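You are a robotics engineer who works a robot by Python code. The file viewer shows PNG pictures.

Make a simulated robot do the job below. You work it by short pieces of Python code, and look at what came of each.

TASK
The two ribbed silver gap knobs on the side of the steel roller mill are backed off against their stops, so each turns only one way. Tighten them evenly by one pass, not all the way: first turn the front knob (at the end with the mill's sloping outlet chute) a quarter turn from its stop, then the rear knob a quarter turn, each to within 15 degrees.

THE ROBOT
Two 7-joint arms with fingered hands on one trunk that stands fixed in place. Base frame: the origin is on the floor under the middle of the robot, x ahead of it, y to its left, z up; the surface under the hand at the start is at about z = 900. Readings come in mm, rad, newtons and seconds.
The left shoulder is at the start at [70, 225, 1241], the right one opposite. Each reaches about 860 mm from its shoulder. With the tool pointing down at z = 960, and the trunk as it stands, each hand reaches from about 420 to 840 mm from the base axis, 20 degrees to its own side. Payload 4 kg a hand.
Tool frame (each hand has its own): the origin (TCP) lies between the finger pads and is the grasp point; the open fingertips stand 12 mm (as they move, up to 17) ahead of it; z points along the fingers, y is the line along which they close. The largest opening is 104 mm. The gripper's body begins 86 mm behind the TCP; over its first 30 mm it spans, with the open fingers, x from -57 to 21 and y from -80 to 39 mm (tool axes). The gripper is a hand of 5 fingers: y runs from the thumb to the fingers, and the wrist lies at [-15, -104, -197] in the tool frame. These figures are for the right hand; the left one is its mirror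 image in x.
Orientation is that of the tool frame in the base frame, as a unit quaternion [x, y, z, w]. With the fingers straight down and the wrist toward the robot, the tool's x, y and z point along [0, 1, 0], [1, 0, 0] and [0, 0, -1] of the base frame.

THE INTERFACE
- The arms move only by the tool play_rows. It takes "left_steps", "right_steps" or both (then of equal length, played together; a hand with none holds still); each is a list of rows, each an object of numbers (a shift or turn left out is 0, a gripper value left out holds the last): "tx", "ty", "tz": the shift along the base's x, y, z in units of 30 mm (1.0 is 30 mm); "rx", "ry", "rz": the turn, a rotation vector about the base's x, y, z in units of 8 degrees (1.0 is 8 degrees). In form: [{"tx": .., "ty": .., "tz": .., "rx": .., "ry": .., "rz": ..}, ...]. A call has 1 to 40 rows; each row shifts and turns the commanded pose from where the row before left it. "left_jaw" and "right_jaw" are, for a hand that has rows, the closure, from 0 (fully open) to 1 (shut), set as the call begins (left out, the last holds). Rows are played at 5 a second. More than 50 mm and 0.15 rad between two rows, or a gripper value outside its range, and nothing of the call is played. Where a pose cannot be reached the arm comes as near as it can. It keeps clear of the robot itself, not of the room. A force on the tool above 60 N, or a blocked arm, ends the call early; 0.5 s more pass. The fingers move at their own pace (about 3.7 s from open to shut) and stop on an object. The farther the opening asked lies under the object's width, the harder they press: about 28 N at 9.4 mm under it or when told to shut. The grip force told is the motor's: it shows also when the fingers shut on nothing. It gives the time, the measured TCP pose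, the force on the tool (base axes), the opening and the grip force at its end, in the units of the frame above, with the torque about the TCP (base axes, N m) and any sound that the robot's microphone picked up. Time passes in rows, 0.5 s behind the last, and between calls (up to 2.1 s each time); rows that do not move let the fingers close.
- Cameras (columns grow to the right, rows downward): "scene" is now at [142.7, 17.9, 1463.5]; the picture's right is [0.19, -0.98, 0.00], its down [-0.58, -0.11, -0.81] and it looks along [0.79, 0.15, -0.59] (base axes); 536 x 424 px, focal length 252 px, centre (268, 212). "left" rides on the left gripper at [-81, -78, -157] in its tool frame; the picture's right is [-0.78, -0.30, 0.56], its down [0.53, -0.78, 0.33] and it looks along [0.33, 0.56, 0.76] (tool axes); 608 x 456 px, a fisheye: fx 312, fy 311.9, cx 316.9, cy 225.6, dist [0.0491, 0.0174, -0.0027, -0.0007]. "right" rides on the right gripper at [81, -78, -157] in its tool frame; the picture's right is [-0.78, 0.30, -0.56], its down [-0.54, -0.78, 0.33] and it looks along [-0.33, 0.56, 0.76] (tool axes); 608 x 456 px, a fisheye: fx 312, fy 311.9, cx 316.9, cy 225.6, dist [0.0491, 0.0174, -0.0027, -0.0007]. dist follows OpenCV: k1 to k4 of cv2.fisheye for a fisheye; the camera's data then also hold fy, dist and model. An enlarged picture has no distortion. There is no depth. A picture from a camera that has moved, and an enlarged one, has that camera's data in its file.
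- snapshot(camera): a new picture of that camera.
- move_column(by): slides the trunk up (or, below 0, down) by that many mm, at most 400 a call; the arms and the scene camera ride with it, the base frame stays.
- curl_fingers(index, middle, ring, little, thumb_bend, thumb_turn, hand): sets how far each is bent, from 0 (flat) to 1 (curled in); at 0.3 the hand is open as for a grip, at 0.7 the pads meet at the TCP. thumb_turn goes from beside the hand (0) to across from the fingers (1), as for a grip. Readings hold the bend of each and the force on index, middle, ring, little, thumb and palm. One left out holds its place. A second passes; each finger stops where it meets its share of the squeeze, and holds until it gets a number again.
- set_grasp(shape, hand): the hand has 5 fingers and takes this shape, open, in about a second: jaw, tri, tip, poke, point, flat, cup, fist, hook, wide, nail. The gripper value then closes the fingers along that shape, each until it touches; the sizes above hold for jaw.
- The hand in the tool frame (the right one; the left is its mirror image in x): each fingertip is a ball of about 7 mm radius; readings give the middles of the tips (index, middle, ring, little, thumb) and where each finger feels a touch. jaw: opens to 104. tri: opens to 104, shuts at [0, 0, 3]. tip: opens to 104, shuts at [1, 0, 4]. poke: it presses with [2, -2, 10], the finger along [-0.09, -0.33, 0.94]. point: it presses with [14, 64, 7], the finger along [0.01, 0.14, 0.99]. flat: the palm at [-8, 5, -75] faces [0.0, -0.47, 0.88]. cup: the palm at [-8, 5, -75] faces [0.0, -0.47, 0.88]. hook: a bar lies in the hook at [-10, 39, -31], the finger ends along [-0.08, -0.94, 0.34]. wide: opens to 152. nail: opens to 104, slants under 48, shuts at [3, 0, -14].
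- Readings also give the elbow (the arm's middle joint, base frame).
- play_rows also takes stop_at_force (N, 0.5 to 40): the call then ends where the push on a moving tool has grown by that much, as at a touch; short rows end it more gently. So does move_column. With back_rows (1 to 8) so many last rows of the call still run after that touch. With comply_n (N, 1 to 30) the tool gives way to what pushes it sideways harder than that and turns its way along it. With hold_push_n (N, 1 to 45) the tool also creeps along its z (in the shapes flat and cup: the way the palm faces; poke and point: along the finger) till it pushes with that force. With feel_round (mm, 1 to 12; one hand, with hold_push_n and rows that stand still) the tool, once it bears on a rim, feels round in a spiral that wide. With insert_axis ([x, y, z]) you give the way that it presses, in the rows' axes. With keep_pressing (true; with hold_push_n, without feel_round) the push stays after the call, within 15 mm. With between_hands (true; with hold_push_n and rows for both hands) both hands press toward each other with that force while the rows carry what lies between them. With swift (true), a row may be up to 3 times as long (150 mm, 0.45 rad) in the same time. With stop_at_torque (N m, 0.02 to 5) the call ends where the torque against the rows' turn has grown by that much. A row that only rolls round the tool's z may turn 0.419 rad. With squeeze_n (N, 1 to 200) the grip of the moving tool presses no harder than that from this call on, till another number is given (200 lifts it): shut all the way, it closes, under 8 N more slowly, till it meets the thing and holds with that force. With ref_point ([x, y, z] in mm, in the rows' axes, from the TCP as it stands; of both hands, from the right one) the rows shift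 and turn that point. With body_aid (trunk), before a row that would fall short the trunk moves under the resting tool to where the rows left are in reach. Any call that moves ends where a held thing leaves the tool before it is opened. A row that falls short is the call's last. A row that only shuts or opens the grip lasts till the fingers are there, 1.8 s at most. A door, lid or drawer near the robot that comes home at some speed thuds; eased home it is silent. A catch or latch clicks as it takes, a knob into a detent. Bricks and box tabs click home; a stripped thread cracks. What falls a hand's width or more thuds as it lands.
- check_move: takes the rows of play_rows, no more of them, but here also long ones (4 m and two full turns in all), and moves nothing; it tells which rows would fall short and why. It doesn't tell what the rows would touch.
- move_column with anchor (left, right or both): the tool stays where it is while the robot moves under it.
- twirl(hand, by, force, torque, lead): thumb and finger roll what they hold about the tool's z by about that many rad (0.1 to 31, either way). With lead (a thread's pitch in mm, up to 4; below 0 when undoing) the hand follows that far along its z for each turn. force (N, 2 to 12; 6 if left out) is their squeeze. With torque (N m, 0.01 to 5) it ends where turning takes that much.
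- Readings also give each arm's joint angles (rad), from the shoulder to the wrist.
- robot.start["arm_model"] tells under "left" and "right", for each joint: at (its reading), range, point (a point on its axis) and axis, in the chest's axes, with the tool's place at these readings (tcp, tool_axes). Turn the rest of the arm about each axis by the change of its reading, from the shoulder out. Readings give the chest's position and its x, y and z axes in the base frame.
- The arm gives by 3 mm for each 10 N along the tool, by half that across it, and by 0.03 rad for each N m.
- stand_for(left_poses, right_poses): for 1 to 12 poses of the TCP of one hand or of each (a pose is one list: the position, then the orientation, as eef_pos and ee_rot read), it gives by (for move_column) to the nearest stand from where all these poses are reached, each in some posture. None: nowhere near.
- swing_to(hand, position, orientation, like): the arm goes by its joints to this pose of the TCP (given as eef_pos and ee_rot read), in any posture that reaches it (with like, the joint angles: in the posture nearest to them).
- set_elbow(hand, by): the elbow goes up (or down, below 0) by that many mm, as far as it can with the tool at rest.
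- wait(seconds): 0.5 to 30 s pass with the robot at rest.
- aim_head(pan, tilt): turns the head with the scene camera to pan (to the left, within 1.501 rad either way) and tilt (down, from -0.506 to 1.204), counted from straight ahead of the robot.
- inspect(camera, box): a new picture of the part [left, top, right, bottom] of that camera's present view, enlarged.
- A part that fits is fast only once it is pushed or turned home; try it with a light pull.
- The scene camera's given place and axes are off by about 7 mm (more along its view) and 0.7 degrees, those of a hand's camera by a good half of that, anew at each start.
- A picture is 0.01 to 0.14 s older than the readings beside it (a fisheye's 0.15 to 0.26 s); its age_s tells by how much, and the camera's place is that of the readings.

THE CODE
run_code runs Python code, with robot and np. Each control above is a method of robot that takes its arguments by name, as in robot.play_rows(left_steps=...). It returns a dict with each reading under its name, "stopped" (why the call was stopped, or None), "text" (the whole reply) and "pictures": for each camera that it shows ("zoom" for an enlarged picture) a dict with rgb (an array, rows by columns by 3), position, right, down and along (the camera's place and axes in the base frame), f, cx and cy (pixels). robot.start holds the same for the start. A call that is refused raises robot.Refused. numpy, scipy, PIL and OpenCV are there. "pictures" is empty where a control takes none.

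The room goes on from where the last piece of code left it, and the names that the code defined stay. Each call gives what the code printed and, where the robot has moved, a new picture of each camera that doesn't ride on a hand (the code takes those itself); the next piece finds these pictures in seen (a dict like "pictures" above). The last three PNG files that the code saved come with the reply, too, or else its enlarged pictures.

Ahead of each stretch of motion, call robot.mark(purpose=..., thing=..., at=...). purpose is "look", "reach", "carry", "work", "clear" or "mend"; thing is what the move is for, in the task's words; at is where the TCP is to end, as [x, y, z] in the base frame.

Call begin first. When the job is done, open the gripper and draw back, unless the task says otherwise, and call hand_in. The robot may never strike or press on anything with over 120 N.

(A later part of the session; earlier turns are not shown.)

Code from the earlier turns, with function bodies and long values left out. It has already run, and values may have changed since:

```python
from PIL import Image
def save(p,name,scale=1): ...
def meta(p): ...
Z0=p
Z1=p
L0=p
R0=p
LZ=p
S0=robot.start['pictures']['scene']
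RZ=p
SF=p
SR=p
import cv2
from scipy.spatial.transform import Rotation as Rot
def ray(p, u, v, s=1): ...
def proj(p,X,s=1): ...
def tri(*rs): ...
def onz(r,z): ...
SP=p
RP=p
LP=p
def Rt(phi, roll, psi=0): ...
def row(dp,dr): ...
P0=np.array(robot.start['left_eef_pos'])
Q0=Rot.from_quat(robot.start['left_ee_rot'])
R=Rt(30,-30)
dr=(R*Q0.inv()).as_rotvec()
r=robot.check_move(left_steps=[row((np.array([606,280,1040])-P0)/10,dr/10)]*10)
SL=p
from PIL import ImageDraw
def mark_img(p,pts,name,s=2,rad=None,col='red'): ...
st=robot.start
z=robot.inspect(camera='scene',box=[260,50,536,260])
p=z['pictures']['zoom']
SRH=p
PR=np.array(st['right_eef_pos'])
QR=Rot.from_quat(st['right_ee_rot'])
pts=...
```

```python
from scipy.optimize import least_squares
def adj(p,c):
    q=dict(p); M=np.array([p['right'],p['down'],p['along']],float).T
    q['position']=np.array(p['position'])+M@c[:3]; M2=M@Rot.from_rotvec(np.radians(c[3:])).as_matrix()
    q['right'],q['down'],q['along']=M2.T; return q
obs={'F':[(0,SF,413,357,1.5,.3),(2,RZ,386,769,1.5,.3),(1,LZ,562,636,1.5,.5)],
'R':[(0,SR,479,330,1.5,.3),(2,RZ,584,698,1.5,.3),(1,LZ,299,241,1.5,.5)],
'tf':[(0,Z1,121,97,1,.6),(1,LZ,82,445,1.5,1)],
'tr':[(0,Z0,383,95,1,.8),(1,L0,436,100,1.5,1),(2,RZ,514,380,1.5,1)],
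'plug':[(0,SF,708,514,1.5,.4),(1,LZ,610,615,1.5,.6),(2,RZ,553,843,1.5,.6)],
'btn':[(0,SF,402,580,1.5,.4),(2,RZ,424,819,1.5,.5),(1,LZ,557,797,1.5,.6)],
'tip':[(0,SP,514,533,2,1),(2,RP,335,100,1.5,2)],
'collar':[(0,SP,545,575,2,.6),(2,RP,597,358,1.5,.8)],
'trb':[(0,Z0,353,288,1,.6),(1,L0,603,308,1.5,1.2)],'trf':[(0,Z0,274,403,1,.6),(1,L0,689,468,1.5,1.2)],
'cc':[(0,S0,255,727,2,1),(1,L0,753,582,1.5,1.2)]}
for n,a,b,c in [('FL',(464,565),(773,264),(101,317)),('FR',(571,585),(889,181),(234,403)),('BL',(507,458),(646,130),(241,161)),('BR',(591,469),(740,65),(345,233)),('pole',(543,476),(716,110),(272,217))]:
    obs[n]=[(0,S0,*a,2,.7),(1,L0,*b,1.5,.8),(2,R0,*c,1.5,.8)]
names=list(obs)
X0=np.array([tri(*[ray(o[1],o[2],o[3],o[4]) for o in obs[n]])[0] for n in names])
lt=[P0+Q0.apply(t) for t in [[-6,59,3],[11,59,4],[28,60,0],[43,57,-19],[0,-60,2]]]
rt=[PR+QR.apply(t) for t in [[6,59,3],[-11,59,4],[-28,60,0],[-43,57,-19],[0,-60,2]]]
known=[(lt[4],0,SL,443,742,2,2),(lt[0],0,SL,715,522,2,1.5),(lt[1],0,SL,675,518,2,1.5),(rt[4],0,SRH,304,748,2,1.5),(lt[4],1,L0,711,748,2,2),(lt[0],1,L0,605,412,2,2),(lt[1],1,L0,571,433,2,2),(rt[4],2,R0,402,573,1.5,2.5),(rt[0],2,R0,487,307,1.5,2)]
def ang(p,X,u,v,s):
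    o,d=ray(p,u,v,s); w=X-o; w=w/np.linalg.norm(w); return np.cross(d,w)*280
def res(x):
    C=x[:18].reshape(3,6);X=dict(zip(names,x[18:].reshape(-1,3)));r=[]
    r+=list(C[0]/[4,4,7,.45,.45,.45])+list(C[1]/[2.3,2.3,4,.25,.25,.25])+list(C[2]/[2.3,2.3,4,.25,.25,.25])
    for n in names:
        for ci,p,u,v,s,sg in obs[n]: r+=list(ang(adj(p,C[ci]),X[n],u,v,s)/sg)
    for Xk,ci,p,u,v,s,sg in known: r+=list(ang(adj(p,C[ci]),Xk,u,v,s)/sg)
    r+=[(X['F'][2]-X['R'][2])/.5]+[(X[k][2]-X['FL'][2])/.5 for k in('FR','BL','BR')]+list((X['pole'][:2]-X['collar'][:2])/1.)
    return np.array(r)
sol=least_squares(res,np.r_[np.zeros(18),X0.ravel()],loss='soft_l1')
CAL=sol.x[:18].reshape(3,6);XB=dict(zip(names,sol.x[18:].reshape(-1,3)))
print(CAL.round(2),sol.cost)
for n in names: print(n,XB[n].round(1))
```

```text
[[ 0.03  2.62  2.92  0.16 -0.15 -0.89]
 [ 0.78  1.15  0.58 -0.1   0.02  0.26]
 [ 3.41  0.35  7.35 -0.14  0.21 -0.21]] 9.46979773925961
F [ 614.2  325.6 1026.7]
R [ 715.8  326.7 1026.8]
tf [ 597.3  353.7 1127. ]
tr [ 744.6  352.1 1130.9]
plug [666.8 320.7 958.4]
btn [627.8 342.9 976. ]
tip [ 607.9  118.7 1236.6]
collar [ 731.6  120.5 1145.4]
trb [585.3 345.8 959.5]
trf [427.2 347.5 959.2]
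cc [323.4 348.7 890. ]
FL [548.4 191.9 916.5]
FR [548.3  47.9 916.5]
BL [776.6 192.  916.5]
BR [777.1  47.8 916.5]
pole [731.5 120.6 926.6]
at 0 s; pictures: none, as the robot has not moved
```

```python
AM=robot.start['arm_model']['left']
qa=np.array(AM['at']);ax=np.array(AM['axis']);ax/=np.linalg.norm(ax,axis=1)[:,None];pt=np.array(AM['point']);rg=np.array(AM['range'])
TA=np.array(AM['tool_axes']).T;tcp0=np.array(AM['tcp'])
def rotm(a,t):
    K=np.array([[0,-a[2],a[1]],[a[2],0,-a[0]],[-a[1],a[0],0]]);return np.eye(3)+np.sin(t)*K+(1-np.cos(t))*K@K
def fk(q,cz=1241.1):
    R=np.eye(3);t=np.array([0,0,cz]);P=[];A=[]
    for i in range(7):
        P.append(R@pt[i]+t);A.append(R@ax[i]);Ri=rotm(ax[i],q[i]-qa[i]);t=t+R@(pt[i]-Ri@pt[i]);R=R@Ri
    return R@tcp0+t,R@TA,np.array(P),np.array(A)
def ik(p,R,q,cz=1241.1):
    q=q.copy();Rm=R.as_matrix()
    for it in range(60):
        pc,Rc,P,A=fk(q,cz);e=np.r_[(p-pc)/300,Rot.from_matrix(Rm@Rc.T).as_rotvec()]
        if np.linalg.norm(e)<3e-4:break
        J=np.vstack([np.cross(A,pc-P).T/300,A.T]);dq=J.T@np.linalg.solve(J@J.T+1e-4*np.eye(6),e)
        dq*=min(1,.2/np.abs(dq).max());q=np.clip(q+dq,rg[:,0]+.03,rg[:,1]-.03)
    return q,np.linalg.norm(e)
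def seg(X,a,b):
    a=np.array(a,float);b=np.array(b,float);t=np.clip((X-a)@(b-a)/((b-a)@(b-a)),0,1);return np.linalg.norm(X-a-t[:,None]*(b-a),axis=1)
def box(X,lo,hi):
    d=np.maximum(np.array(lo)-X,X-np.array(hi));return np.linalg.norm(np.maximum(d,0),axis=1)+np.minimum(d.max(1),0)
OB={'table':lambda X:X[:,2]-902,'plate':lambda X:box(X,[535,35,880],[790,205,918]),
'pole':lambda X:seg(X,[730,121,900],[730,121,1700])-12,'shaft':lambda X:seg(X,[606,119,1243],[606,119,1400])-12,
'motor':lambda X:seg(X,[606,119,1450],[606,119,1700])-55,
'mill':lambda X:box(X,[595,352,900],[747,420,1132]),'millbody':lambda X:box(X,[500,420,900],[760,640,1190]),'tray':lambda X:box(X,[425,344,900],[588,620,962]),
'plug':lambda X:box(X,[652,318,945],[682,352,972]),'cord':lambda X:np.minimum(seg(X,[667,320,958],[675,265,935]),seg(X,[675,265,935],[800,290,905]))-5,
'rhand':lambda X:box(X,[449,-92,1184],[591,-9,1330]),'rcam':lambda X:seg(X,[431,52,1364],[412,-48,1394])-35,'bottle':lambda X:seg(X,[475,-124,900],[475,-124,1140])-50}
HS=np.array([[15,-104,-197,41],[15,-71,-153,39],[15,-55,-132,37],[-86,-86,-168,23],[-50,-80,-163,15],[0,-25,-100,28],[32,-25,-100,28],[-5,10,-80,19],[38,10,-75,20],[-5,32,-68,14],[15,33,-68,14],[44,28,-66,14],[0,-38,-70,18],[0,-35,-35,11]],float)
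def spheres(p,R,q=None,cz=1241.1):
    X=p+R.apply(HS[:,:3]);r=HS[:,3].copy();nm=['wrist','w7','base','cam','brk']+['hand']*(len(HS)-5)
    if q is not None:
        P=fk(q,cz)[2];ts=np.linspace(0,.85,7)
        X=np.vstack([X,P[3]+ts[:,None]*(P[5]-P[3])]);r=np.r_[r,np.linspace(62,44,7)];nm+=['fore']*7
    return X,r,nm
def clear(p,R,q=None,cz=1241.1,skip=()):
    X,r,nm=spheres(p,R,q,cz);best=(1e9,)
    for k,f in OB.items():
        if k in skip: continue
        d=f(X)-r;i=d.argmin()
        if d[i]<best[0]:best=(round(float(d[i])),k,nm[i])
    return best
KF=np.array([614,334,1028.]);KR=np.array([715,335,1028.])
for nmk,K in(('front',KF),('rear',KR)):
  for phi in (0,10,20,25,30,40):
    out=[]
    for roll in range(-80,131,10):
        R=Rt(phi,roll);p=K-R.apply([0,0,4]);c=clear(p,R,skip=('mill',));out.append(f"{roll}:{c[0]}{c[1][:2]}{c[2][0]}")
    print(nmk,phi,' '.join(out))
```

```text
front 0 -80:-31plw -70:-24plw -60:-30plc -50:-34plc -40:-34plc -30:-30plc -20:-23plc -10:-13plc 0:2plc 10:22plc 20:43plc 30:54plh 40:52plh 50:52plh 60:53plh 70:51plh 80:49coh 90:43coh 100:31pow 110:14pow 120:-1pow 130:-13pow
front 10 -80:-25plw -70:-13plc -60:-15plc -50:-14plc -40:-10plc -30:-3plc -20:6plc -10:18plc 0:33plc 10:50plc 20:63plh 30:59plh 40:56plh 50:54plh 60:49shw 70:49plh 80:34pow 90:16pow 100:-1pow 110:-15pow 120:-26pow 130:-32pow
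front 20 -80:-11plw -70:-1plc -60:2plc -50:7plc -40:15plc -30:25plc -20:37plc -10:50plc 0:65plc 10:74plh 20:69plh 30:52shw 40:39shw 50:35shw 60:40shw 70:26pow 80:7pow 90:-9pow 100:-19pow 110:-24pow 120:-23pow 130:-20pow
front 25 -80:0taw -70:4plc -60:10plc -50:18plc -40:28plc -30:39plc -20:53plc -10:67plc 0:82plc 10:78plh 20:58shw 30:40shw 40:30shw 50:31shw 60:38pow 70:17pow 80:-1pow 90:-12pow 100:-16pow 110:-14pow 120:-10pow 130:-7pow
front 30 -80:2taw -70:10plc -60:18plc -50:29plc -40:41plc -30:54plc -20:69plc -10:79trh 0:85trh 10:70shw 20:48shw 30:32shw 40:25shw 50:31shw 60:31pow 70:12pow 80:-1pow 90:-7pow 100:-5pow 110:0pow 120:0coh 130:2coh
front 40 -80:7taw -70:21plc -60:35plc -50:51plc -40:63trh -30:70trh -20:76trh -10:83trh 0:87shw 10:62shw 20:42shw 30:30shw 40:31shw 50:44shw 60:30pow 70:18pow 80:16pow 90:17plh 100:4plh 110:-4plh 120:-9coh 130:-7coh
rear 0 -80:-31plw -70:-24plw -60:-30plc -50:-34plc -40:-34plc -30:-30plc -20:-23plc -10:-13plc 0:1plc 10:17plc 20:36plc 30:38pow 40:32pow 50:19pow 60:3pow 70:-14pow 80:-31pow 90:-40pow 100:-31pow 110:-16pow 120:-1pow 130:12pow
rear 10 -80:-25plw -70:-13plc -60:-15plc -50:-14plc -40:-10plc -30:-3plc -20:6plc -10:18plc 0:32plc 10:48plc 20:41pow 30:29pow 40:12pow 50:-5pow 60:-23pow 70:-34pow 80:-29pow 90:-14pow 100:2pow 110:13poc 120:1poc 130:-5poc
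rear 20 -80:-19plw -70:-2poc -60:2plc -50:7plc -40:15plc -30:25plc -20:37plc -10:50plc 0:61pow 10:51pow 20:37pow 30:17pow 40:-2pow 50:-18pow 60:-22pow 70:-12pow 80:4pow 90:9poc 100:-3poc 110:-11poc 120:-10poc 130:-2poc
rear 25 -80:-16plw -70:4plc -60:10plc -50:18plc -40:28plc -30:39plc -20:51plh -10:58plh 0:64plh 10:54pow 20:35pow 30:15pow 40:-4pow 50:-14pow 60:-11pow 70:4pow 80:6poc 90:-5poc 100:-13poc 110:-11poc 120:-3poc 130:7poc
rear 30 -80:-14plw -70:10plw -60:18plc -50:29plc -40:40plh -30:47plh -20:54plh -10:60plh 0:60shw 10:49shw 20:35pow 30:15pow 40:-1pow 50:-5pow 60:4pow 70:5poc 80:-6poc 90:-13poc 100:-10poc 110:-1poc 120:9poc 130:19poc
rear 40 -80:-9plw -70:19plw -60:29plh -50:36plh -40:43plh -30:51plh -20:58plh -10:65plh 0:50shw 10:45shw 20:42pow 30:25pow 40:17pow 50:10poc 60:-2poc 70:-8poc 80:-5poc 90:5poc 100:17poc 110:28poc 120:34coh 130:28coh
at 0 s; pictures: none, as the robot has not moved
```

```python
from scipy.spatial.transform import Slerp
PHI=35
GP=np.array([-2,0,4.])  # pinch centre in the left tool frame
def pose(K,roll,back=0,phi=None):
    R=Rt(PHI if phi is None else phi,roll);return K-np.array([0,back,0])-R.apply(GP),R
def bez(ps,t):
    ps=[np.array(p,float) for p in ps]
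    while len(ps)>1: ps=[a*(1-t)+b*t for a,b in zip(ps[:-1],ps[1:])]
    return ps[0]
def sm(t): return t*t*(3-2*t)
def curve(ps,Ra,Rb,n,ease=True):
    S=Slerp([0,1],Rot.concatenate([Ra,Rb]));ts=[(sm(i/n) if ease else i/n) for i in range(1,n+1)]
    return [(bez(ps,t),S(t)) for t in ts]
def rows_of(p,R,path):
    out=[]
    for p2,R2 in path: out.append(row(p2-p,(R2*R.inv()).as_rotvec()));p,R=p2,R2
    return out
pg,Rg=pose(KF,-55,50)
path=curve([P0,[490,280,1130],pg],Q0,Rg,8)
path+=[pose(KF,r) for r in(-55,-40,-25,-10,5,20,35)]+[pose(KF,35,30)]
path+=[pose(KF+(KR-KF)*t,35-97*t,30) for t in(.2,.4,.6,.8,1)]+[pose(KR,r) for r in(-62,-47,-32,-17,-2,13,28)]+[pose(KR+[-10,0,0],20,28)]
q=qa.copy()
for p,R in path:
    q,e=ik(p,R,q);P=fk(q)[2];print(p.round(),q.round(2),round(e,3),'el',P[3].round(),'wr',P[5].round(),clear(p,R,q))
print(robot.check_move(left_steps=rows_of(P0,Q0,path))['text'])
def onpl(r,y): o,d=r; return o+d*(y-o[1])/d[1]
def markang(p,a,b,s,y=326):
    A=onpl(ray(p,*a,s),y);B=onpl(ray(p,*b,s),y);d=B-A
    return round(float(np.degrees(np.arctan2(d[0],d[2]))%360),1),round(float(np.linalg.norm(d)),1) # clockwise from up, seen from outside
print('front',markang(adj(SF,CAL[0]),(421,376),(432,426),1.5),markang(adj(RZ,CAL[2]),(394,776),(391,791),1.5))
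print('rear',markang(adj(SR,CAL[0]),(484,349),(490,394),1.5),markang(adj(RZ,CAL[2]),(588,704),(590,718),1.5))
```

```text
[ 454.  382. 1166.] [ 0.64  1.28 -0.06  2.16  1.23 -1.67  0.57] 0.0 el [ 143.  541. 1176.] wr [ 342.  388. 1360.] (36, 'millbody', 'hand')
[ 465.  359. 1156.] [ 0.72  1.22 -0.21  2.28  1.01 -1.69  0.69] 0.0 el [ 161.  534. 1166.] wr [ 334.  340. 1337.] (37, 'millbody', 'hand')
[ 484.  332. 1139.] [ 0.79  1.09 -0.45  2.39  0.62 -1.79  0.79] 0.0 el [ 197.  513. 1141.] wr [ 332.  278. 1294.] (56, 'millbody', 'hand')
[ 510.  308. 1115.] [ 0.82  0.93 -0.75  2.39  0.12 -1.86  0.83] 0.0 el [ 231.  481. 1110.] wr [ 343.  219. 1233.] (86, 'millbody', 'hand')
[ 542.  292. 1087.] [ 0.81  0.8  -1.01  2.25 -0.34 -1.86  0.87] 0.0 el [ 252.  450. 1082.] wr [ 368.  172. 1160.] (93, 'mill', 'hand')
[ 575.  284. 1060.] [ 0.8   0.69 -1.16  2.02 -0.64 -1.83  0.95] 0.0 el [ 266.  422. 1062.] wr [ 403.  144. 1090.] (87, 'mill', 'hand')
[ 601.  282. 1039.] [ 0.8   0.61 -1.24  1.8  -0.81 -1.8   1.03] 0.0 el [ 276.  399. 1051.] wr [ 435.  132. 1037.] (53, 'plate', 'cam')
[ 611.  282. 1030.] [ 0.8   0.58 -1.26  1.71 -0.86 -1.8   1.07] 0.0 el [ 281.  389. 1047.] wr [ 448.  129. 1017.] (34, 'plate', 'cam')
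[ 611.  332. 1030.] [ 0.78  0.7  -1.23  1.74 -0.83 -1.73  1.13] 0.0 el [ 261.  423. 1059.] wr [ 448.  179. 1017.] (34, 'plate', 'cam')
[ 611.  332. 1031.] [ 0.83  0.72 -1.18  1.82 -0.59 -1.71  0.89] 0.0 el [ 267.  429. 1072.] wr [ 451.  179. 1060.] (36, 'mill', 'hand')
[ 612.  332. 1032.] [ 0.89  0.71 -1.13  1.83 -0.34 -1.72  0.66] 0.0 el [ 279.  427. 1084.] wr [ 465.  179. 1101.] (35, 'mill', 'hand')
[ 613.  332. 1032.] [ 0.97  0.68 -1.09  1.78 -0.1  -1.77  0.44] 0.0 el [ 295.  419. 1097.] wr [ 489.  179. 1137.] (35, 'mill', 'hand')
[ 614.  332. 1032.] [ 1.04  0.63 -1.06  1.67  0.09 -1.83  0.23] 0.0 el [ 315.  404. 1110.] wr [ 521.  179. 1166.] (35, 'mill', 'hand')
[ 615.  332. 1032.] [ 1.12  0.55 -1.05  1.5   0.25 -1.9   0.04] 0.0 el [ 335.  384. 1124.] wr [ 560.  179. 1185.] (35, 'mill', 'hand')
[ 616.  332. 1031.] [ 1.2   0.47 -1.06  1.28  0.37 -1.96 -0.15] 0.0 el [ 355.  358. 1139.] wr [ 603.  179. 1194.] (25, 'shaft', 'wrist')
[ 616.  302. 1031.] [ 1.22  0.41 -1.11  1.26  0.39 -1.98 -0.1 ] 0.005 el [ 364.  341. 1144.] wr [ 603.  149. 1194.] (5, 'shaft', 'wrist')
[ 635.  302. 1032.] [ 1.16  0.49 -1.12  1.44  0.23 -1.86  0.13] 0.0 el [ 349.  363. 1130.] wr [ 568.  149. 1181.] (26, 'shaft', 'wrist')
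[ 654.  302. 1032.] [ 1.1   0.54 -1.15  1.54  0.01 -1.74  0.38] 0.0 el [ 334.  378. 1115.] wr [ 542.  149. 1150.] (64, 'shaft', 'wrist')
[ 673.  302. 1032.] [ 1.03  0.56 -1.21  1.56 -0.27 -1.65  0.66] 0.0 el [ 323.  383. 1099.] wr [ 528.  150. 1106.] (64, 'mill', 'hand')
[ 692.  303. 1031.] [ 0.98  0.53 -1.26  1.46 -0.57 -1.59  0.98] 0.0 el [ 318.  374. 1082.] wr [ 530.  150. 1052.] (51, 'plate', 'cam')
[ 712.  303. 1030.] [ 0.95  0.44 -1.3   1.23 -0.85 -1.59  1.35] 0.0 el [ 322.  347. 1067.] wr [552. 150. 996.] (25, 'plate', 'cam')
[ 712.  333. 1030.] [ 0.94  0.5  -1.29  1.25 -0.84 -1.56  1.38] 0.0 el [ 315.  367. 1070.] wr [552. 180. 996.] (25, 'plate', 'cam')
[ 712.  333. 1031.] [ 0.98  0.55 -1.25  1.37 -0.62 -1.5   1.09] 0.0 el [ 315.  380. 1083.] wr [ 549.  180. 1040.] (34, 'mill', 'hand')
[ 713.  333. 1031.] [ 1.03  0.55 -1.21  1.4  -0.39 -1.48  0.82] 0.0 el [ 323.  382. 1098.] wr [ 558.  180. 1082.] (34, 'mill', 'hand')
[ 714.  333. 1032.] [ 1.1   0.53 -1.17  1.36 -0.15 -1.5   0.55] 0.0 el [ 336.  375. 1115.] wr [ 577.  180. 1121.] (34, 'mill', 'hand')
[ 715.  333. 1032.] [ 1.18  0.47 -1.15  1.23  0.05 -1.53  0.31] 0.0 el [ 352.  358. 1133.] wr [ 606.  180. 1154.] (34, 'mill', 'hand')
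[ 716.  333. 1032.] [ 1.26  0.38 -1.14  1.02  0.21 -1.57  0.07] 0.0 el [ 371.  329. 1153.] wr [ 642.  180. 1178.] (36, 'mill', 'hand')
[ 717.  333. 1031.] [ 1.36  0.22 -1.14  0.67  0.33 -1.57 -0.19] 0.0 el [ 390.  280. 1180.] wr [ 683.  180. 1191.] (22, 'pole', 'wrist')
[ 706.  305. 1032.] [ 1.29  0.29 -1.15  0.94  0.27 -1.65 -0.01] 0.0 el [ 381.  303. 1161.] wr [ 651.  152. 1185.] (27, 'shaft', 'fore')
every row is in reach
left fingertips at the last pose, as now bent (base frame): [[759.0, 303.0, 1006.0], [764.0, 314.0, 1019.0], [771.0, 320.0, 1034.0], [776.0, 313.0, 1056.0], [651.0, 306.0, 1051.0]]
front (180.3, 7.8) (214.6, 7.4)
rear (183.5, 7.1) (186.7, 7.9)
at 0 s; pictures: scene
```

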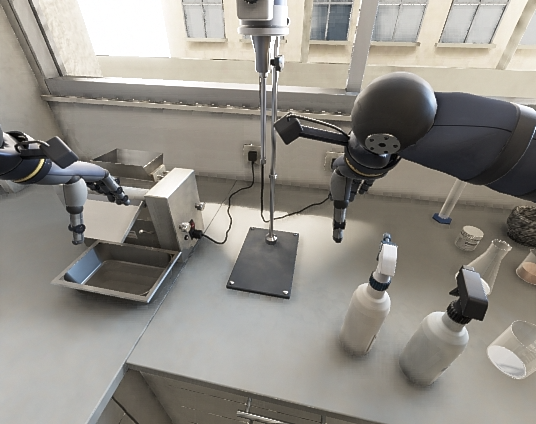

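```python
def brief(r,keys=('time_s','left_eef_pos','left_ee_rot','left_ft_force','left_moment','left_grip_width','left_gripper_force','left_bend','left_finger forces','left_fingertips','left_joint angles','left_elbow','chest position')):
    print('stopped:',r['stopped'])
    for l in r['text'].split('\n'):
        if not l.startswith(('right_','chest axes','head pan','trunk')): print(' ',l)
pg,Rg=pose(KF,-60,45)
path=curve([P0,[490,275,1135],[590,270,1045],pg],Q0,Rg,17)
rows=rows_of(P0,Q0,path)
print(max(np.linalg.norm([r['rx'],r['ry'],r['rz']]) for r in rows), min(clear(p,R) for p,R in path))
c=robot.check_move(left_steps=rows);print(c['text'])
assert 'every row is in reach' in c['text']
robot.mark(purpose='reach',thing='front gap knob',at=pose(KF,-60)[0].round(1).tolist())
r=robot.set_grasp(shape='tip',hand='left'); print(r['left_fingertips'],r['left_bend'])
r=robot.play_rows(left_steps=rows,left_jaw=0.52); brief(r); CP,CR=pg,Rg; r1=r
L1=robot.snapshot(camera='left')['pictures']['left']
def tipsW(r): return np.array(r['left_eef_pos'])+Rot.from_quat(r['left_ee_rot']).apply(r['left_fingertips'])
mark_img(adj(L1,CAL[1]),list(tipsW(r))+[XB['F'],XB['R']],'a.png',2,[7]*5+[13,13]); print(tipsW(r).round(1))
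```

```text
0.8771447040292173 (27, 'plate', 'cam')
every row is in reach
left fingertips at the last pose, as now bent (base frame): [[646.0, 285.0, 1077.0], [635.0, 295.0, 1085.0], [621.0, 302.0, 1094.0], [600.0, 295.0, 1103.0], [583.0, 287.0, 979.0]]
[[0.1, 58.7, 2.3], [9.4, -3.0, -42.7], [24.9, -8.3, -50.1], [35.7, -9.7, -56.4], [0.5, -58.8, 2.4]] [0.31, 0.9, 0.92, 0.92, 0.3, 0.97]
stopped: None
  time_s: 4.8
  left_eef_pos: [610.5, 286.2, 1030.7]
  left_ee_rot: [0.38, 0.708, 0.595, 0.03]
  left_ft_force: [-0.9, -0.1, 0.3]
  left_moment: [-0.02, 0.0, -0.01]
  left_grip_width: 48.0
  left_gripper_force: 0.0
  left_shape: tip
  left_bend: [0.5, 0.93, 0.95, 0.96, 0.52, 1.0]
  left_finger forces: [0.0, 0.1, 0.0, 0.0, 0.0, 0.0]
  left_fingertips: [[-0.1, 32.5, 4.7], [9.3, -4.5, -45.9], [25.9, -6.6, -54.7], [35.7, -7.6, -62.4], [0.7, -33.0, 3.4]]
  left_joint angles: [0.742, 0.564, -1.204, 1.679, -0.974, -1.765, 1.131]
  left_elbow: [269.4, 385.5, 1032.7]
  left joints allow a turn about the tool's z of: [4.363, -2.269]
  chest position: [0.1, -0.0, 1241.3]
[[ 629.2  290.1 1057.4]
 [ 578.9  253.9 1044. ]
 [ 561.8  256.2 1051.5]
 [ 550.5  255.5 1056.9]
 [ 595.1  289.3 1001.5]]
at 5 s; pictures: scene, a.png
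```

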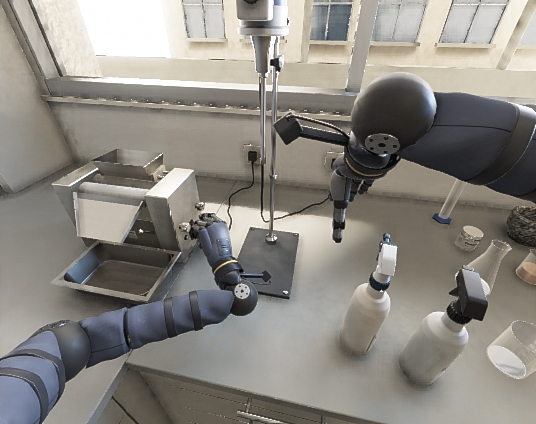

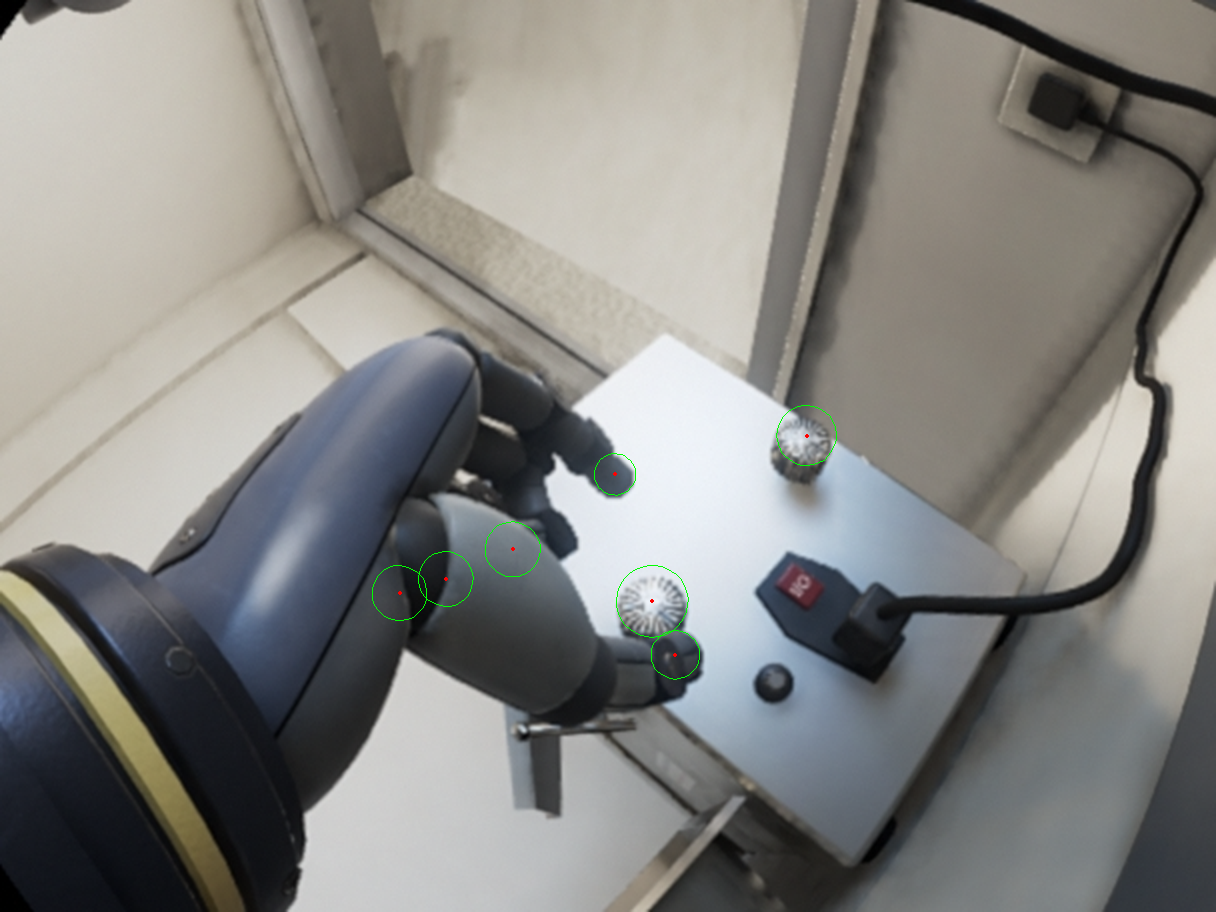

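```python
def zoom(cam,X,half):
    full=robot.snapshot(camera=cam)['pictures'][cam];u,v=proj(full,X)
    H,W=full['rgb'].shape[:2];u=float(np.clip(u,half,W-half));v=float(np.clip(v,half,H-half))
    return robot.inspect(camera=cam,box=[int(u-half),int(v-half),int(u+half),int(v+half)])['pictures']['zoom']
L1F=zoom('left',XB['F']+[5,0,-12],48);save(L1F,'a.png',1.5)
L1R=zoom('left',XB['R'],36);save(L1R,'b.png',1.5)
S1=zoom('scene',[640,305,1030],30);mark_img(adj(S1,CAL[0]),list(tipsW(r1)[[0,4]])+[XB['F'],XB['R']],'c.png',2,[7,7,0,0])
```

```text
at 5 s; pictures: a.png, b.png, c.png
```

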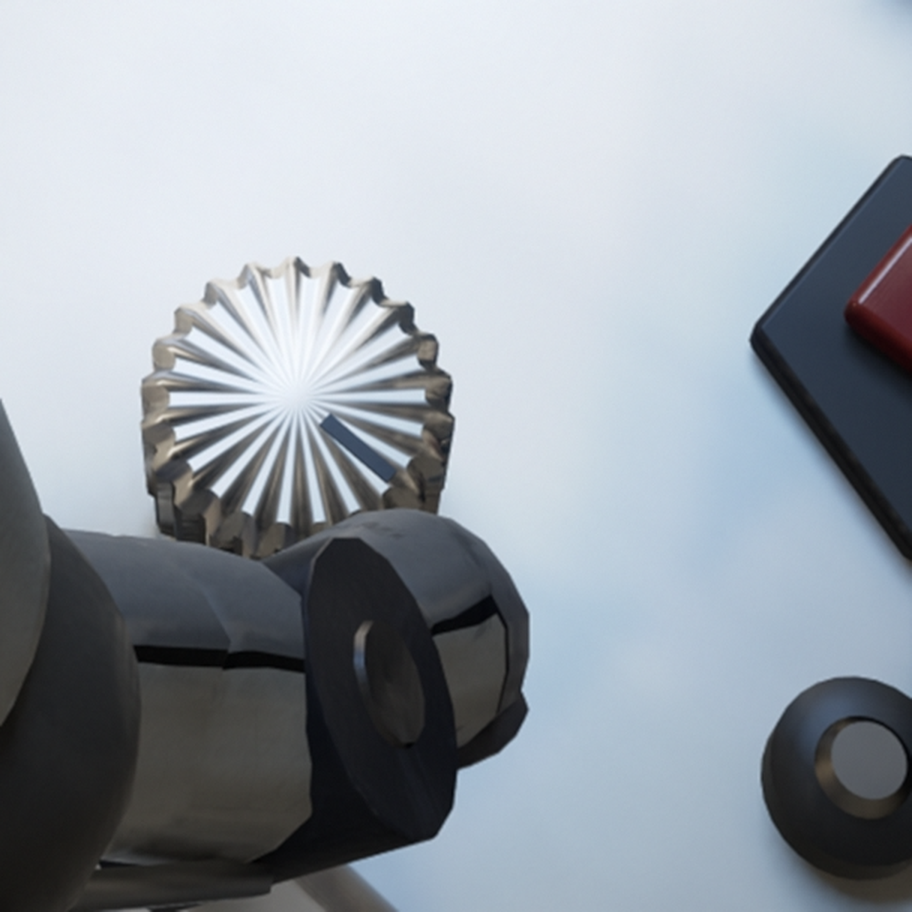

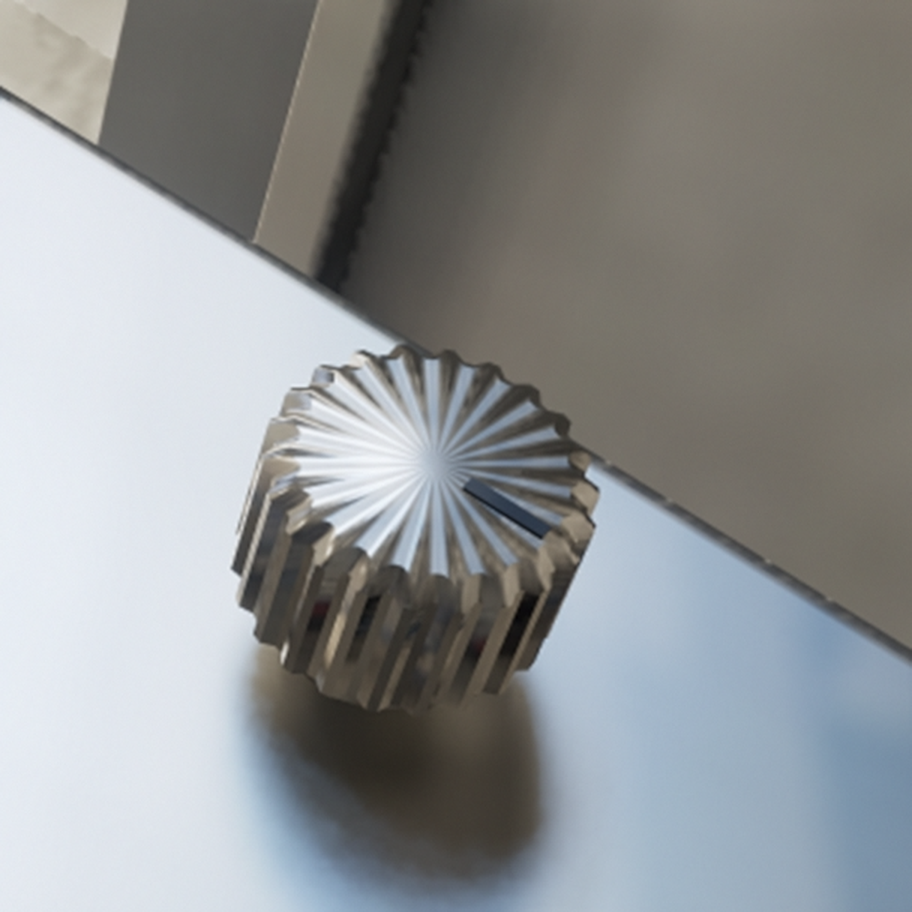

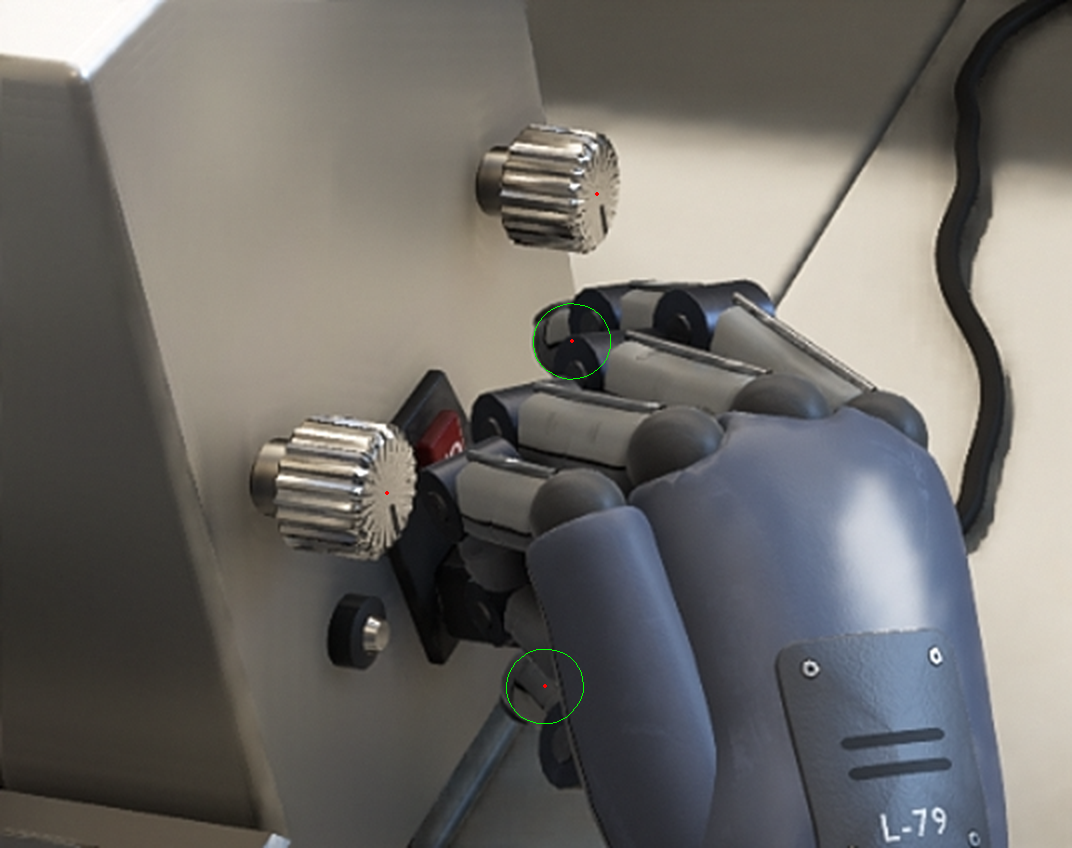

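```python
obs['F'].append((1,L1F,295,397,1.5,.2));obs['R'].append((1,L1R,434,464,1.5,.2))
obs['btn'].append((1,L1F,868,760,1.5,.3));obs['plug'].append((1,L1,889,606,2,1));obs['tr'].append((1,L1,667,334,2,1));obs['trb'].append((1,L1,744,797,2,1.5))
tw=tipsW(r1)
known+=[(tw[0],1,L1,612,472,2,1.5),(tw[4],1,L1F,425,635,1.5,1.5),(tw[0],0,S1,570,341,2,.7)]
def bundle():
    global CAL,XB,sol,names
    names=list(obs)
    X0=np.array([XB[n] if n in XB else tri(*[ray(o[1],o[2],o[3],o[4]) for o in obs[n]])[0] for n in names])
    sol=least_squares(res,np.r_[CAL.ravel(),X0.ravel()],loss='soft_l1')
    CAL=sol.x[:18].reshape(3,6);XB=dict(zip(names,sol.x[18:].reshape(-1,3)))
    sd=np.sqrt(np.diag(np.linalg.inv(sol.jac.T@sol.jac)))[18:].reshape(-1,3)
    print(CAL.round(2),sol.cost)
    for n,s in zip(names,sd): print(n,XB[n].round(1),s.round(1))
bundle()
print('marks',markang(adj(L1F,CAL[1]),(325,420),(392,477),1.5,XB['F'][1]),markang(adj(L1R,CAL[1]),(467,482),(548,531),1.5,XB['R'][1]))
def overlay(p,C,name,s=1.5,rings=((0,11),(1.5,13),(19,13),(27,7.5))):
    im=Image.fromarray(np.asarray(p['rgb']).astype(np.uint8)); im=im.resize((int(im.width*s),int(im.height*s)),Image.LANCZOS); d=ImageDraw.Draw(im)
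    for c in C:
        for dy,rr in rings:
            d.line([tuple(proj(p,c+[rr*np.cos(t),dy,rr*np.sin(t)],s)) for t in np.linspace(0,2*np.pi,50)],fill='lime')
    im.save(name)
overlay(adj(LZ,CAL[1]),[XB['F'],XB['R']],'a.png');overlay(adj(L1R,CAL[1]),[XB['R']],'b.png');overlay(adj(S1,CAL[0]),[XB['F'],XB['R']],'c.png',2)
```

```text
[[ 0.55  1.74  3.64 -0.01 -0.26 -0.92]
 [ 0.17  0.3   2.3  -0.31  0.18  0.42]
 [ 3.07  0.22  7.83 -0.16  0.09 -0.4 ]] 16.888826932341388
F [ 613.1  326.3 1025.5] [0.6 0.9 0.8]
R [ 713.5  327.2 1026.1] [0.7 0.9 0.8]
tf [ 596.4  353.9 1126.4] [3.5 1.7 3.1]
tr [ 743.4  353.  1129. ] [1.5 1.5 1.2]
plug [665.4 320.7 958.3] [1.3 1.3 1.2]
btn [626.3 343.4 975. ] [0.7 1.1 0.9]
tip [ 607.3  119.1 1235.9] [10.7  4.2  6.7]
collar [ 730.7  121.3 1144.5] [3.  1.3 2.2]
trb [585.3 346.7 957.6] [1.3 1.7 1.5]
trf [427.  348.5 957.5] [2. 2. 4.]
cc [322.7 349.7 888.1] [2.  2.5 5.9]
FL [547.6 192.6 915. ] [1.6 1.4 2.3]
FR [547.7  48.4 915. ] [1.6 1.4 2.3]
BL [775.2 192.9 915. ] [2.6 1.7 2.3]
BR [775.9  48.8 915. ] [2.7 1.6 2.3]
pole [730.6 121.4 925. ] [2.9 1.3 3.4]
marks (179.8, 7.0) (178.5, 7.1)
at 5 s; pictures: a.png, b.png, c.png
```

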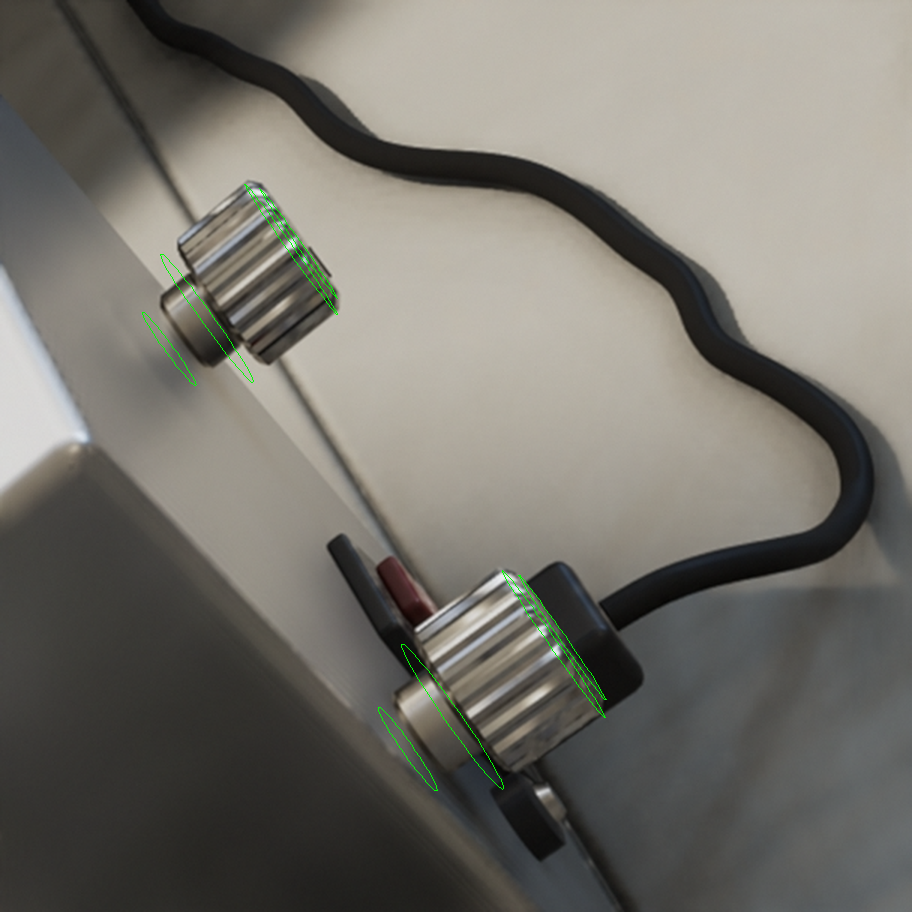

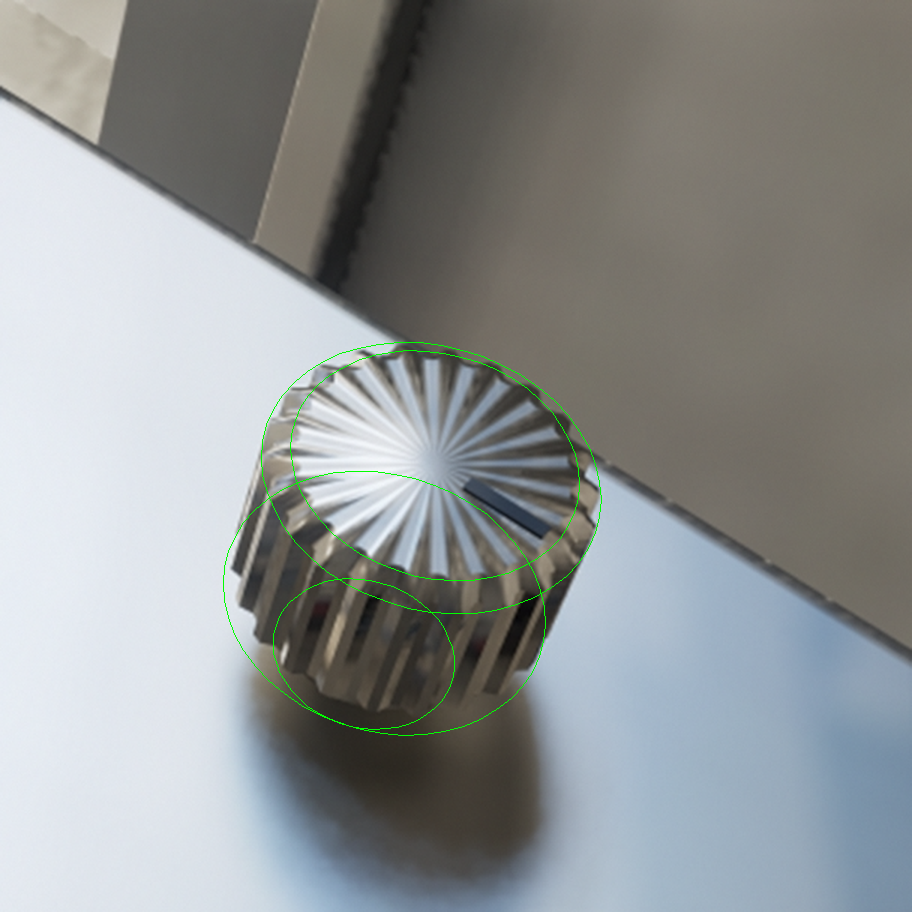

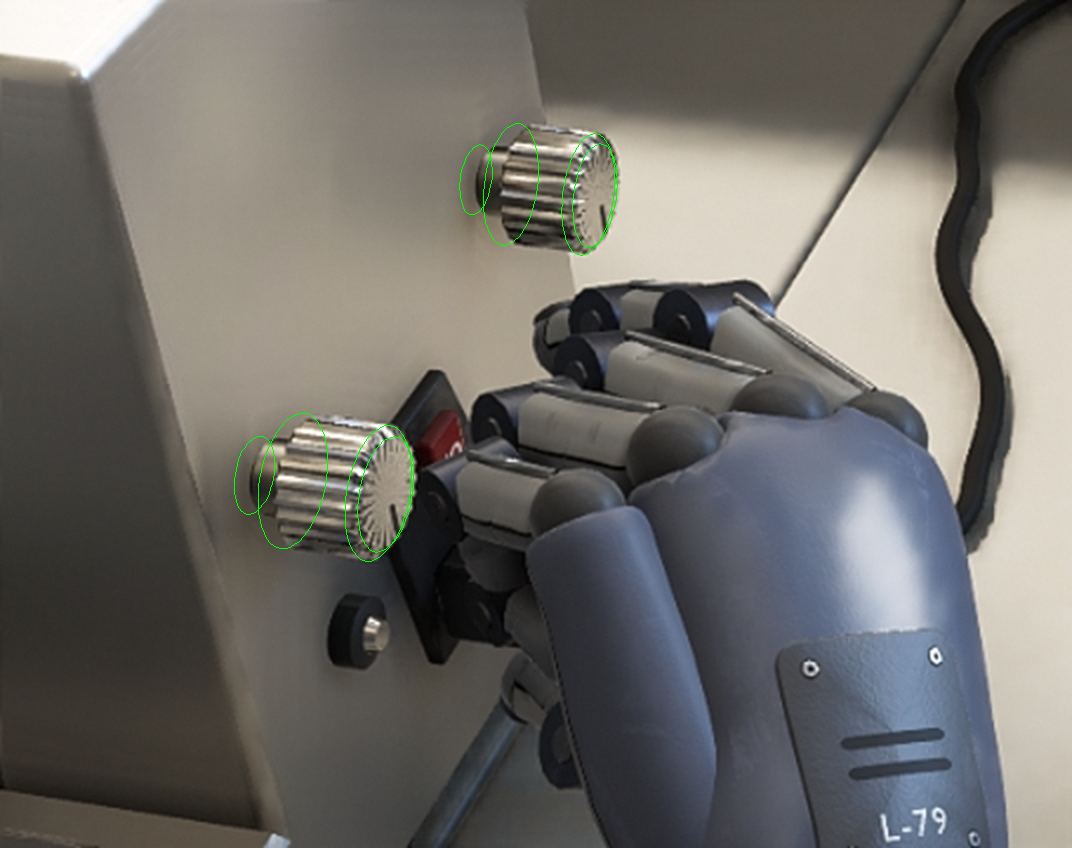

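```python
GP=np.array([0,0,4.2]);KF=np.array([613.1,334.3,1025.7]);KR=np.array([713.5,335.0,1026.0])
def meas(r): return np.array(r['left_eef_pos']),Rot.from_quat(r['left_ee_rot'])
def err(r):
    p,R=meas(r);print('meas-cmd',(p-CP).round(1),np.degrees((R*CR.inv()).as_rotvec()).round(2),'pinch mid',tipsW(r)[[0,4]].mean(0).round(1))
err(r1)
pg,Rg=pose(KF,-60)
rows=rows_of(CP,CR,curve([CP,pg-[0,25,0],pg],CR,Rg,7))
r=robot.play_rows(left_steps=rows,left_jaw=0.62,stop_at_force=8);brief(r);CP,CR=pg,Rg;err(r);r2=r
L2=zoom('left',KF,65);mark_img(adj(L2,CAL[1]),list(tipsW(r)[[0,4]])+[XB['F'],KF],'a.png',1.5,[7,7,0,0])
S2=zoom('scene',KF,22);save(S2,'b.png',2)
```

```text
meas-cmd [-0.1 -0.7  0.7] [-0.18  0.14  0.12] pinch mid [ 612.2  289.7 1029.4]
stopped: None
  time_s: 7.2
  left_eef_pos: [612.4, 329.2, 1025.4]
  left_ee_rot: [0.381, 0.707, 0.595, 0.031]
  left_ft_force: [0.9, 0.3, -0.4]
  left_moment: [0.01, -0.01, 0.01]
  left_grip_width: 38.9
  left_gripper_force: 0.1
  left_shape: tip
  left_bend: [0.54, 0.93, 0.95, 0.96, 0.55, 1.0]
  left_finger forces: [0.0, 0.0, 0.0, 0.1, 0.0, 0.0]
  left_fingertips: [[0.7, 25.9, 4.3], [9.3, -4.5, -45.9], [25.9, -6.6, -54.7], [36.8, -8.8, -61.6], [0.6, -26.8, 3.1]]
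  left_joint angles: [0.712, 0.663, -1.168, 1.7, -0.948, -1.703, 1.189]
  left_elbow: [253.2, 416.6, 1039.2]
  left joints allow a turn about the tool's z of: [4.363, -2.269]
  chest position: [0.2, 0.1, 1241.3]
meas-cmd [ 1.4 -1.7 -1.5] [-0.15  0.12 -0.08] pinch mid [ 613.6  332.6 1024.2]
at 7 s; pictures: scene, a.png, b.png
```

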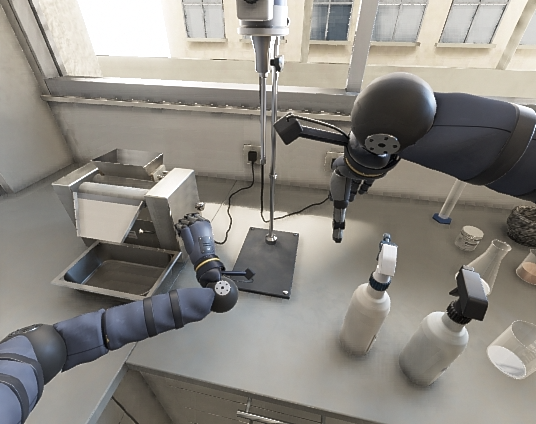

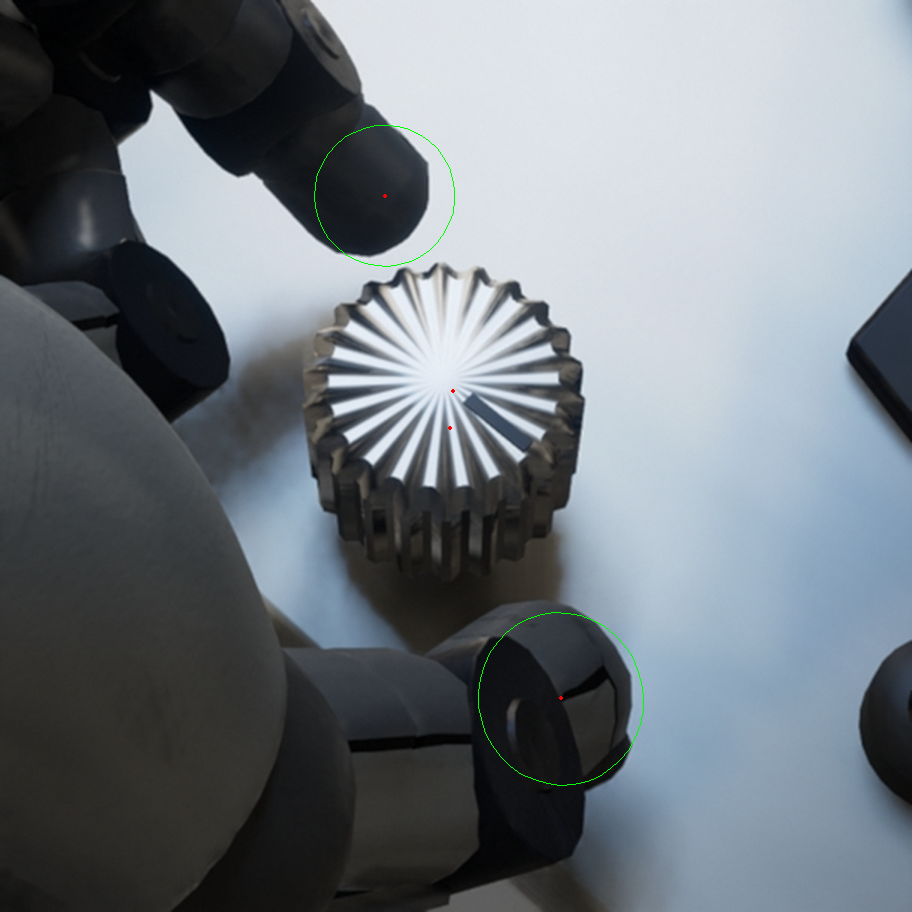

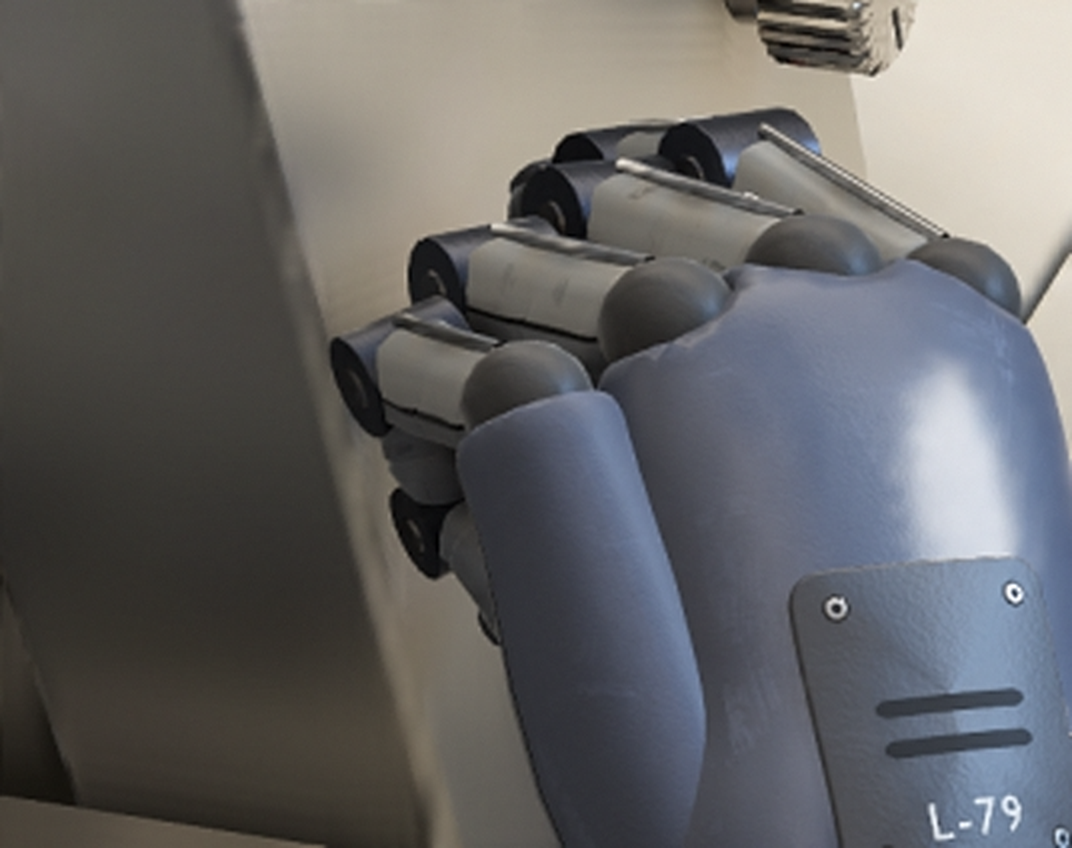

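```python
d=np.array([-0.9,1.2,0.9])
r=robot.play_rows(left_steps=[row(d,[0,0,0])]+[row([0,0,0],[0,0,0])]*4,left_jaw=1.0,squeeze_n=18);brief(r);err(r);r3=r
L3=zoom('left',KF,65);mark_img(adj(L3,CAL[1]),list(tipsW(r)[[0,4]])+[XB['F'],KF],'a.png',1.5,[7,7,0,0])
```

```text
stopped: None
  time_s: 8.6
  left_eef_pos: [610.1, 332.5, 1029.0]
  left_ee_rot: [0.38, 0.708, 0.595, 0.032]
  left_ft_force: [1.2, 2.1, 1.2]
  left_mean force: [0.32, -0.06, 1.0]
  left_moment: [-0.09, -0.13, 0.06]
  left_grip_width: 19.0
  left_gripper_force: 18.0
  left_shape: tip
  left_bend: [0.63, 0.95, 0.97, 0.98, 0.62, 1.0]
  left_finger forces: [15.3, 0.0, 0.0, 0.0, 15.0, 0.0]
  left_fingertips: [[-8.8, 14.9, 5.0], [8.5, -4.3, -50.4], [24.6, -6.4, -58.3], [36.0, -8.2, -64.1], [-0.7, -17.4, 2.6]]
  left_touch: [[-8.3, 11.3, 4.3], -, -, -, [-0.9, -13.9, 3.0]]
  left_joint angles: [0.712, 0.668, -1.164, 1.703, -0.946, -1.703, 1.189]
  left_elbow: [252.8, 412.1, 1041.1]
  left joints allow a turn about the tool's z of: [4.363, -2.269]
  chest position: [-0.3, -0.0, 1241.3]
meas-cmd [-0.9  1.6  2.1] [-0.27 -0.02 -0.02] pinch mid [ 614.7  332.9 1024.9]
at 9 s; pictures: scene, a.png
```

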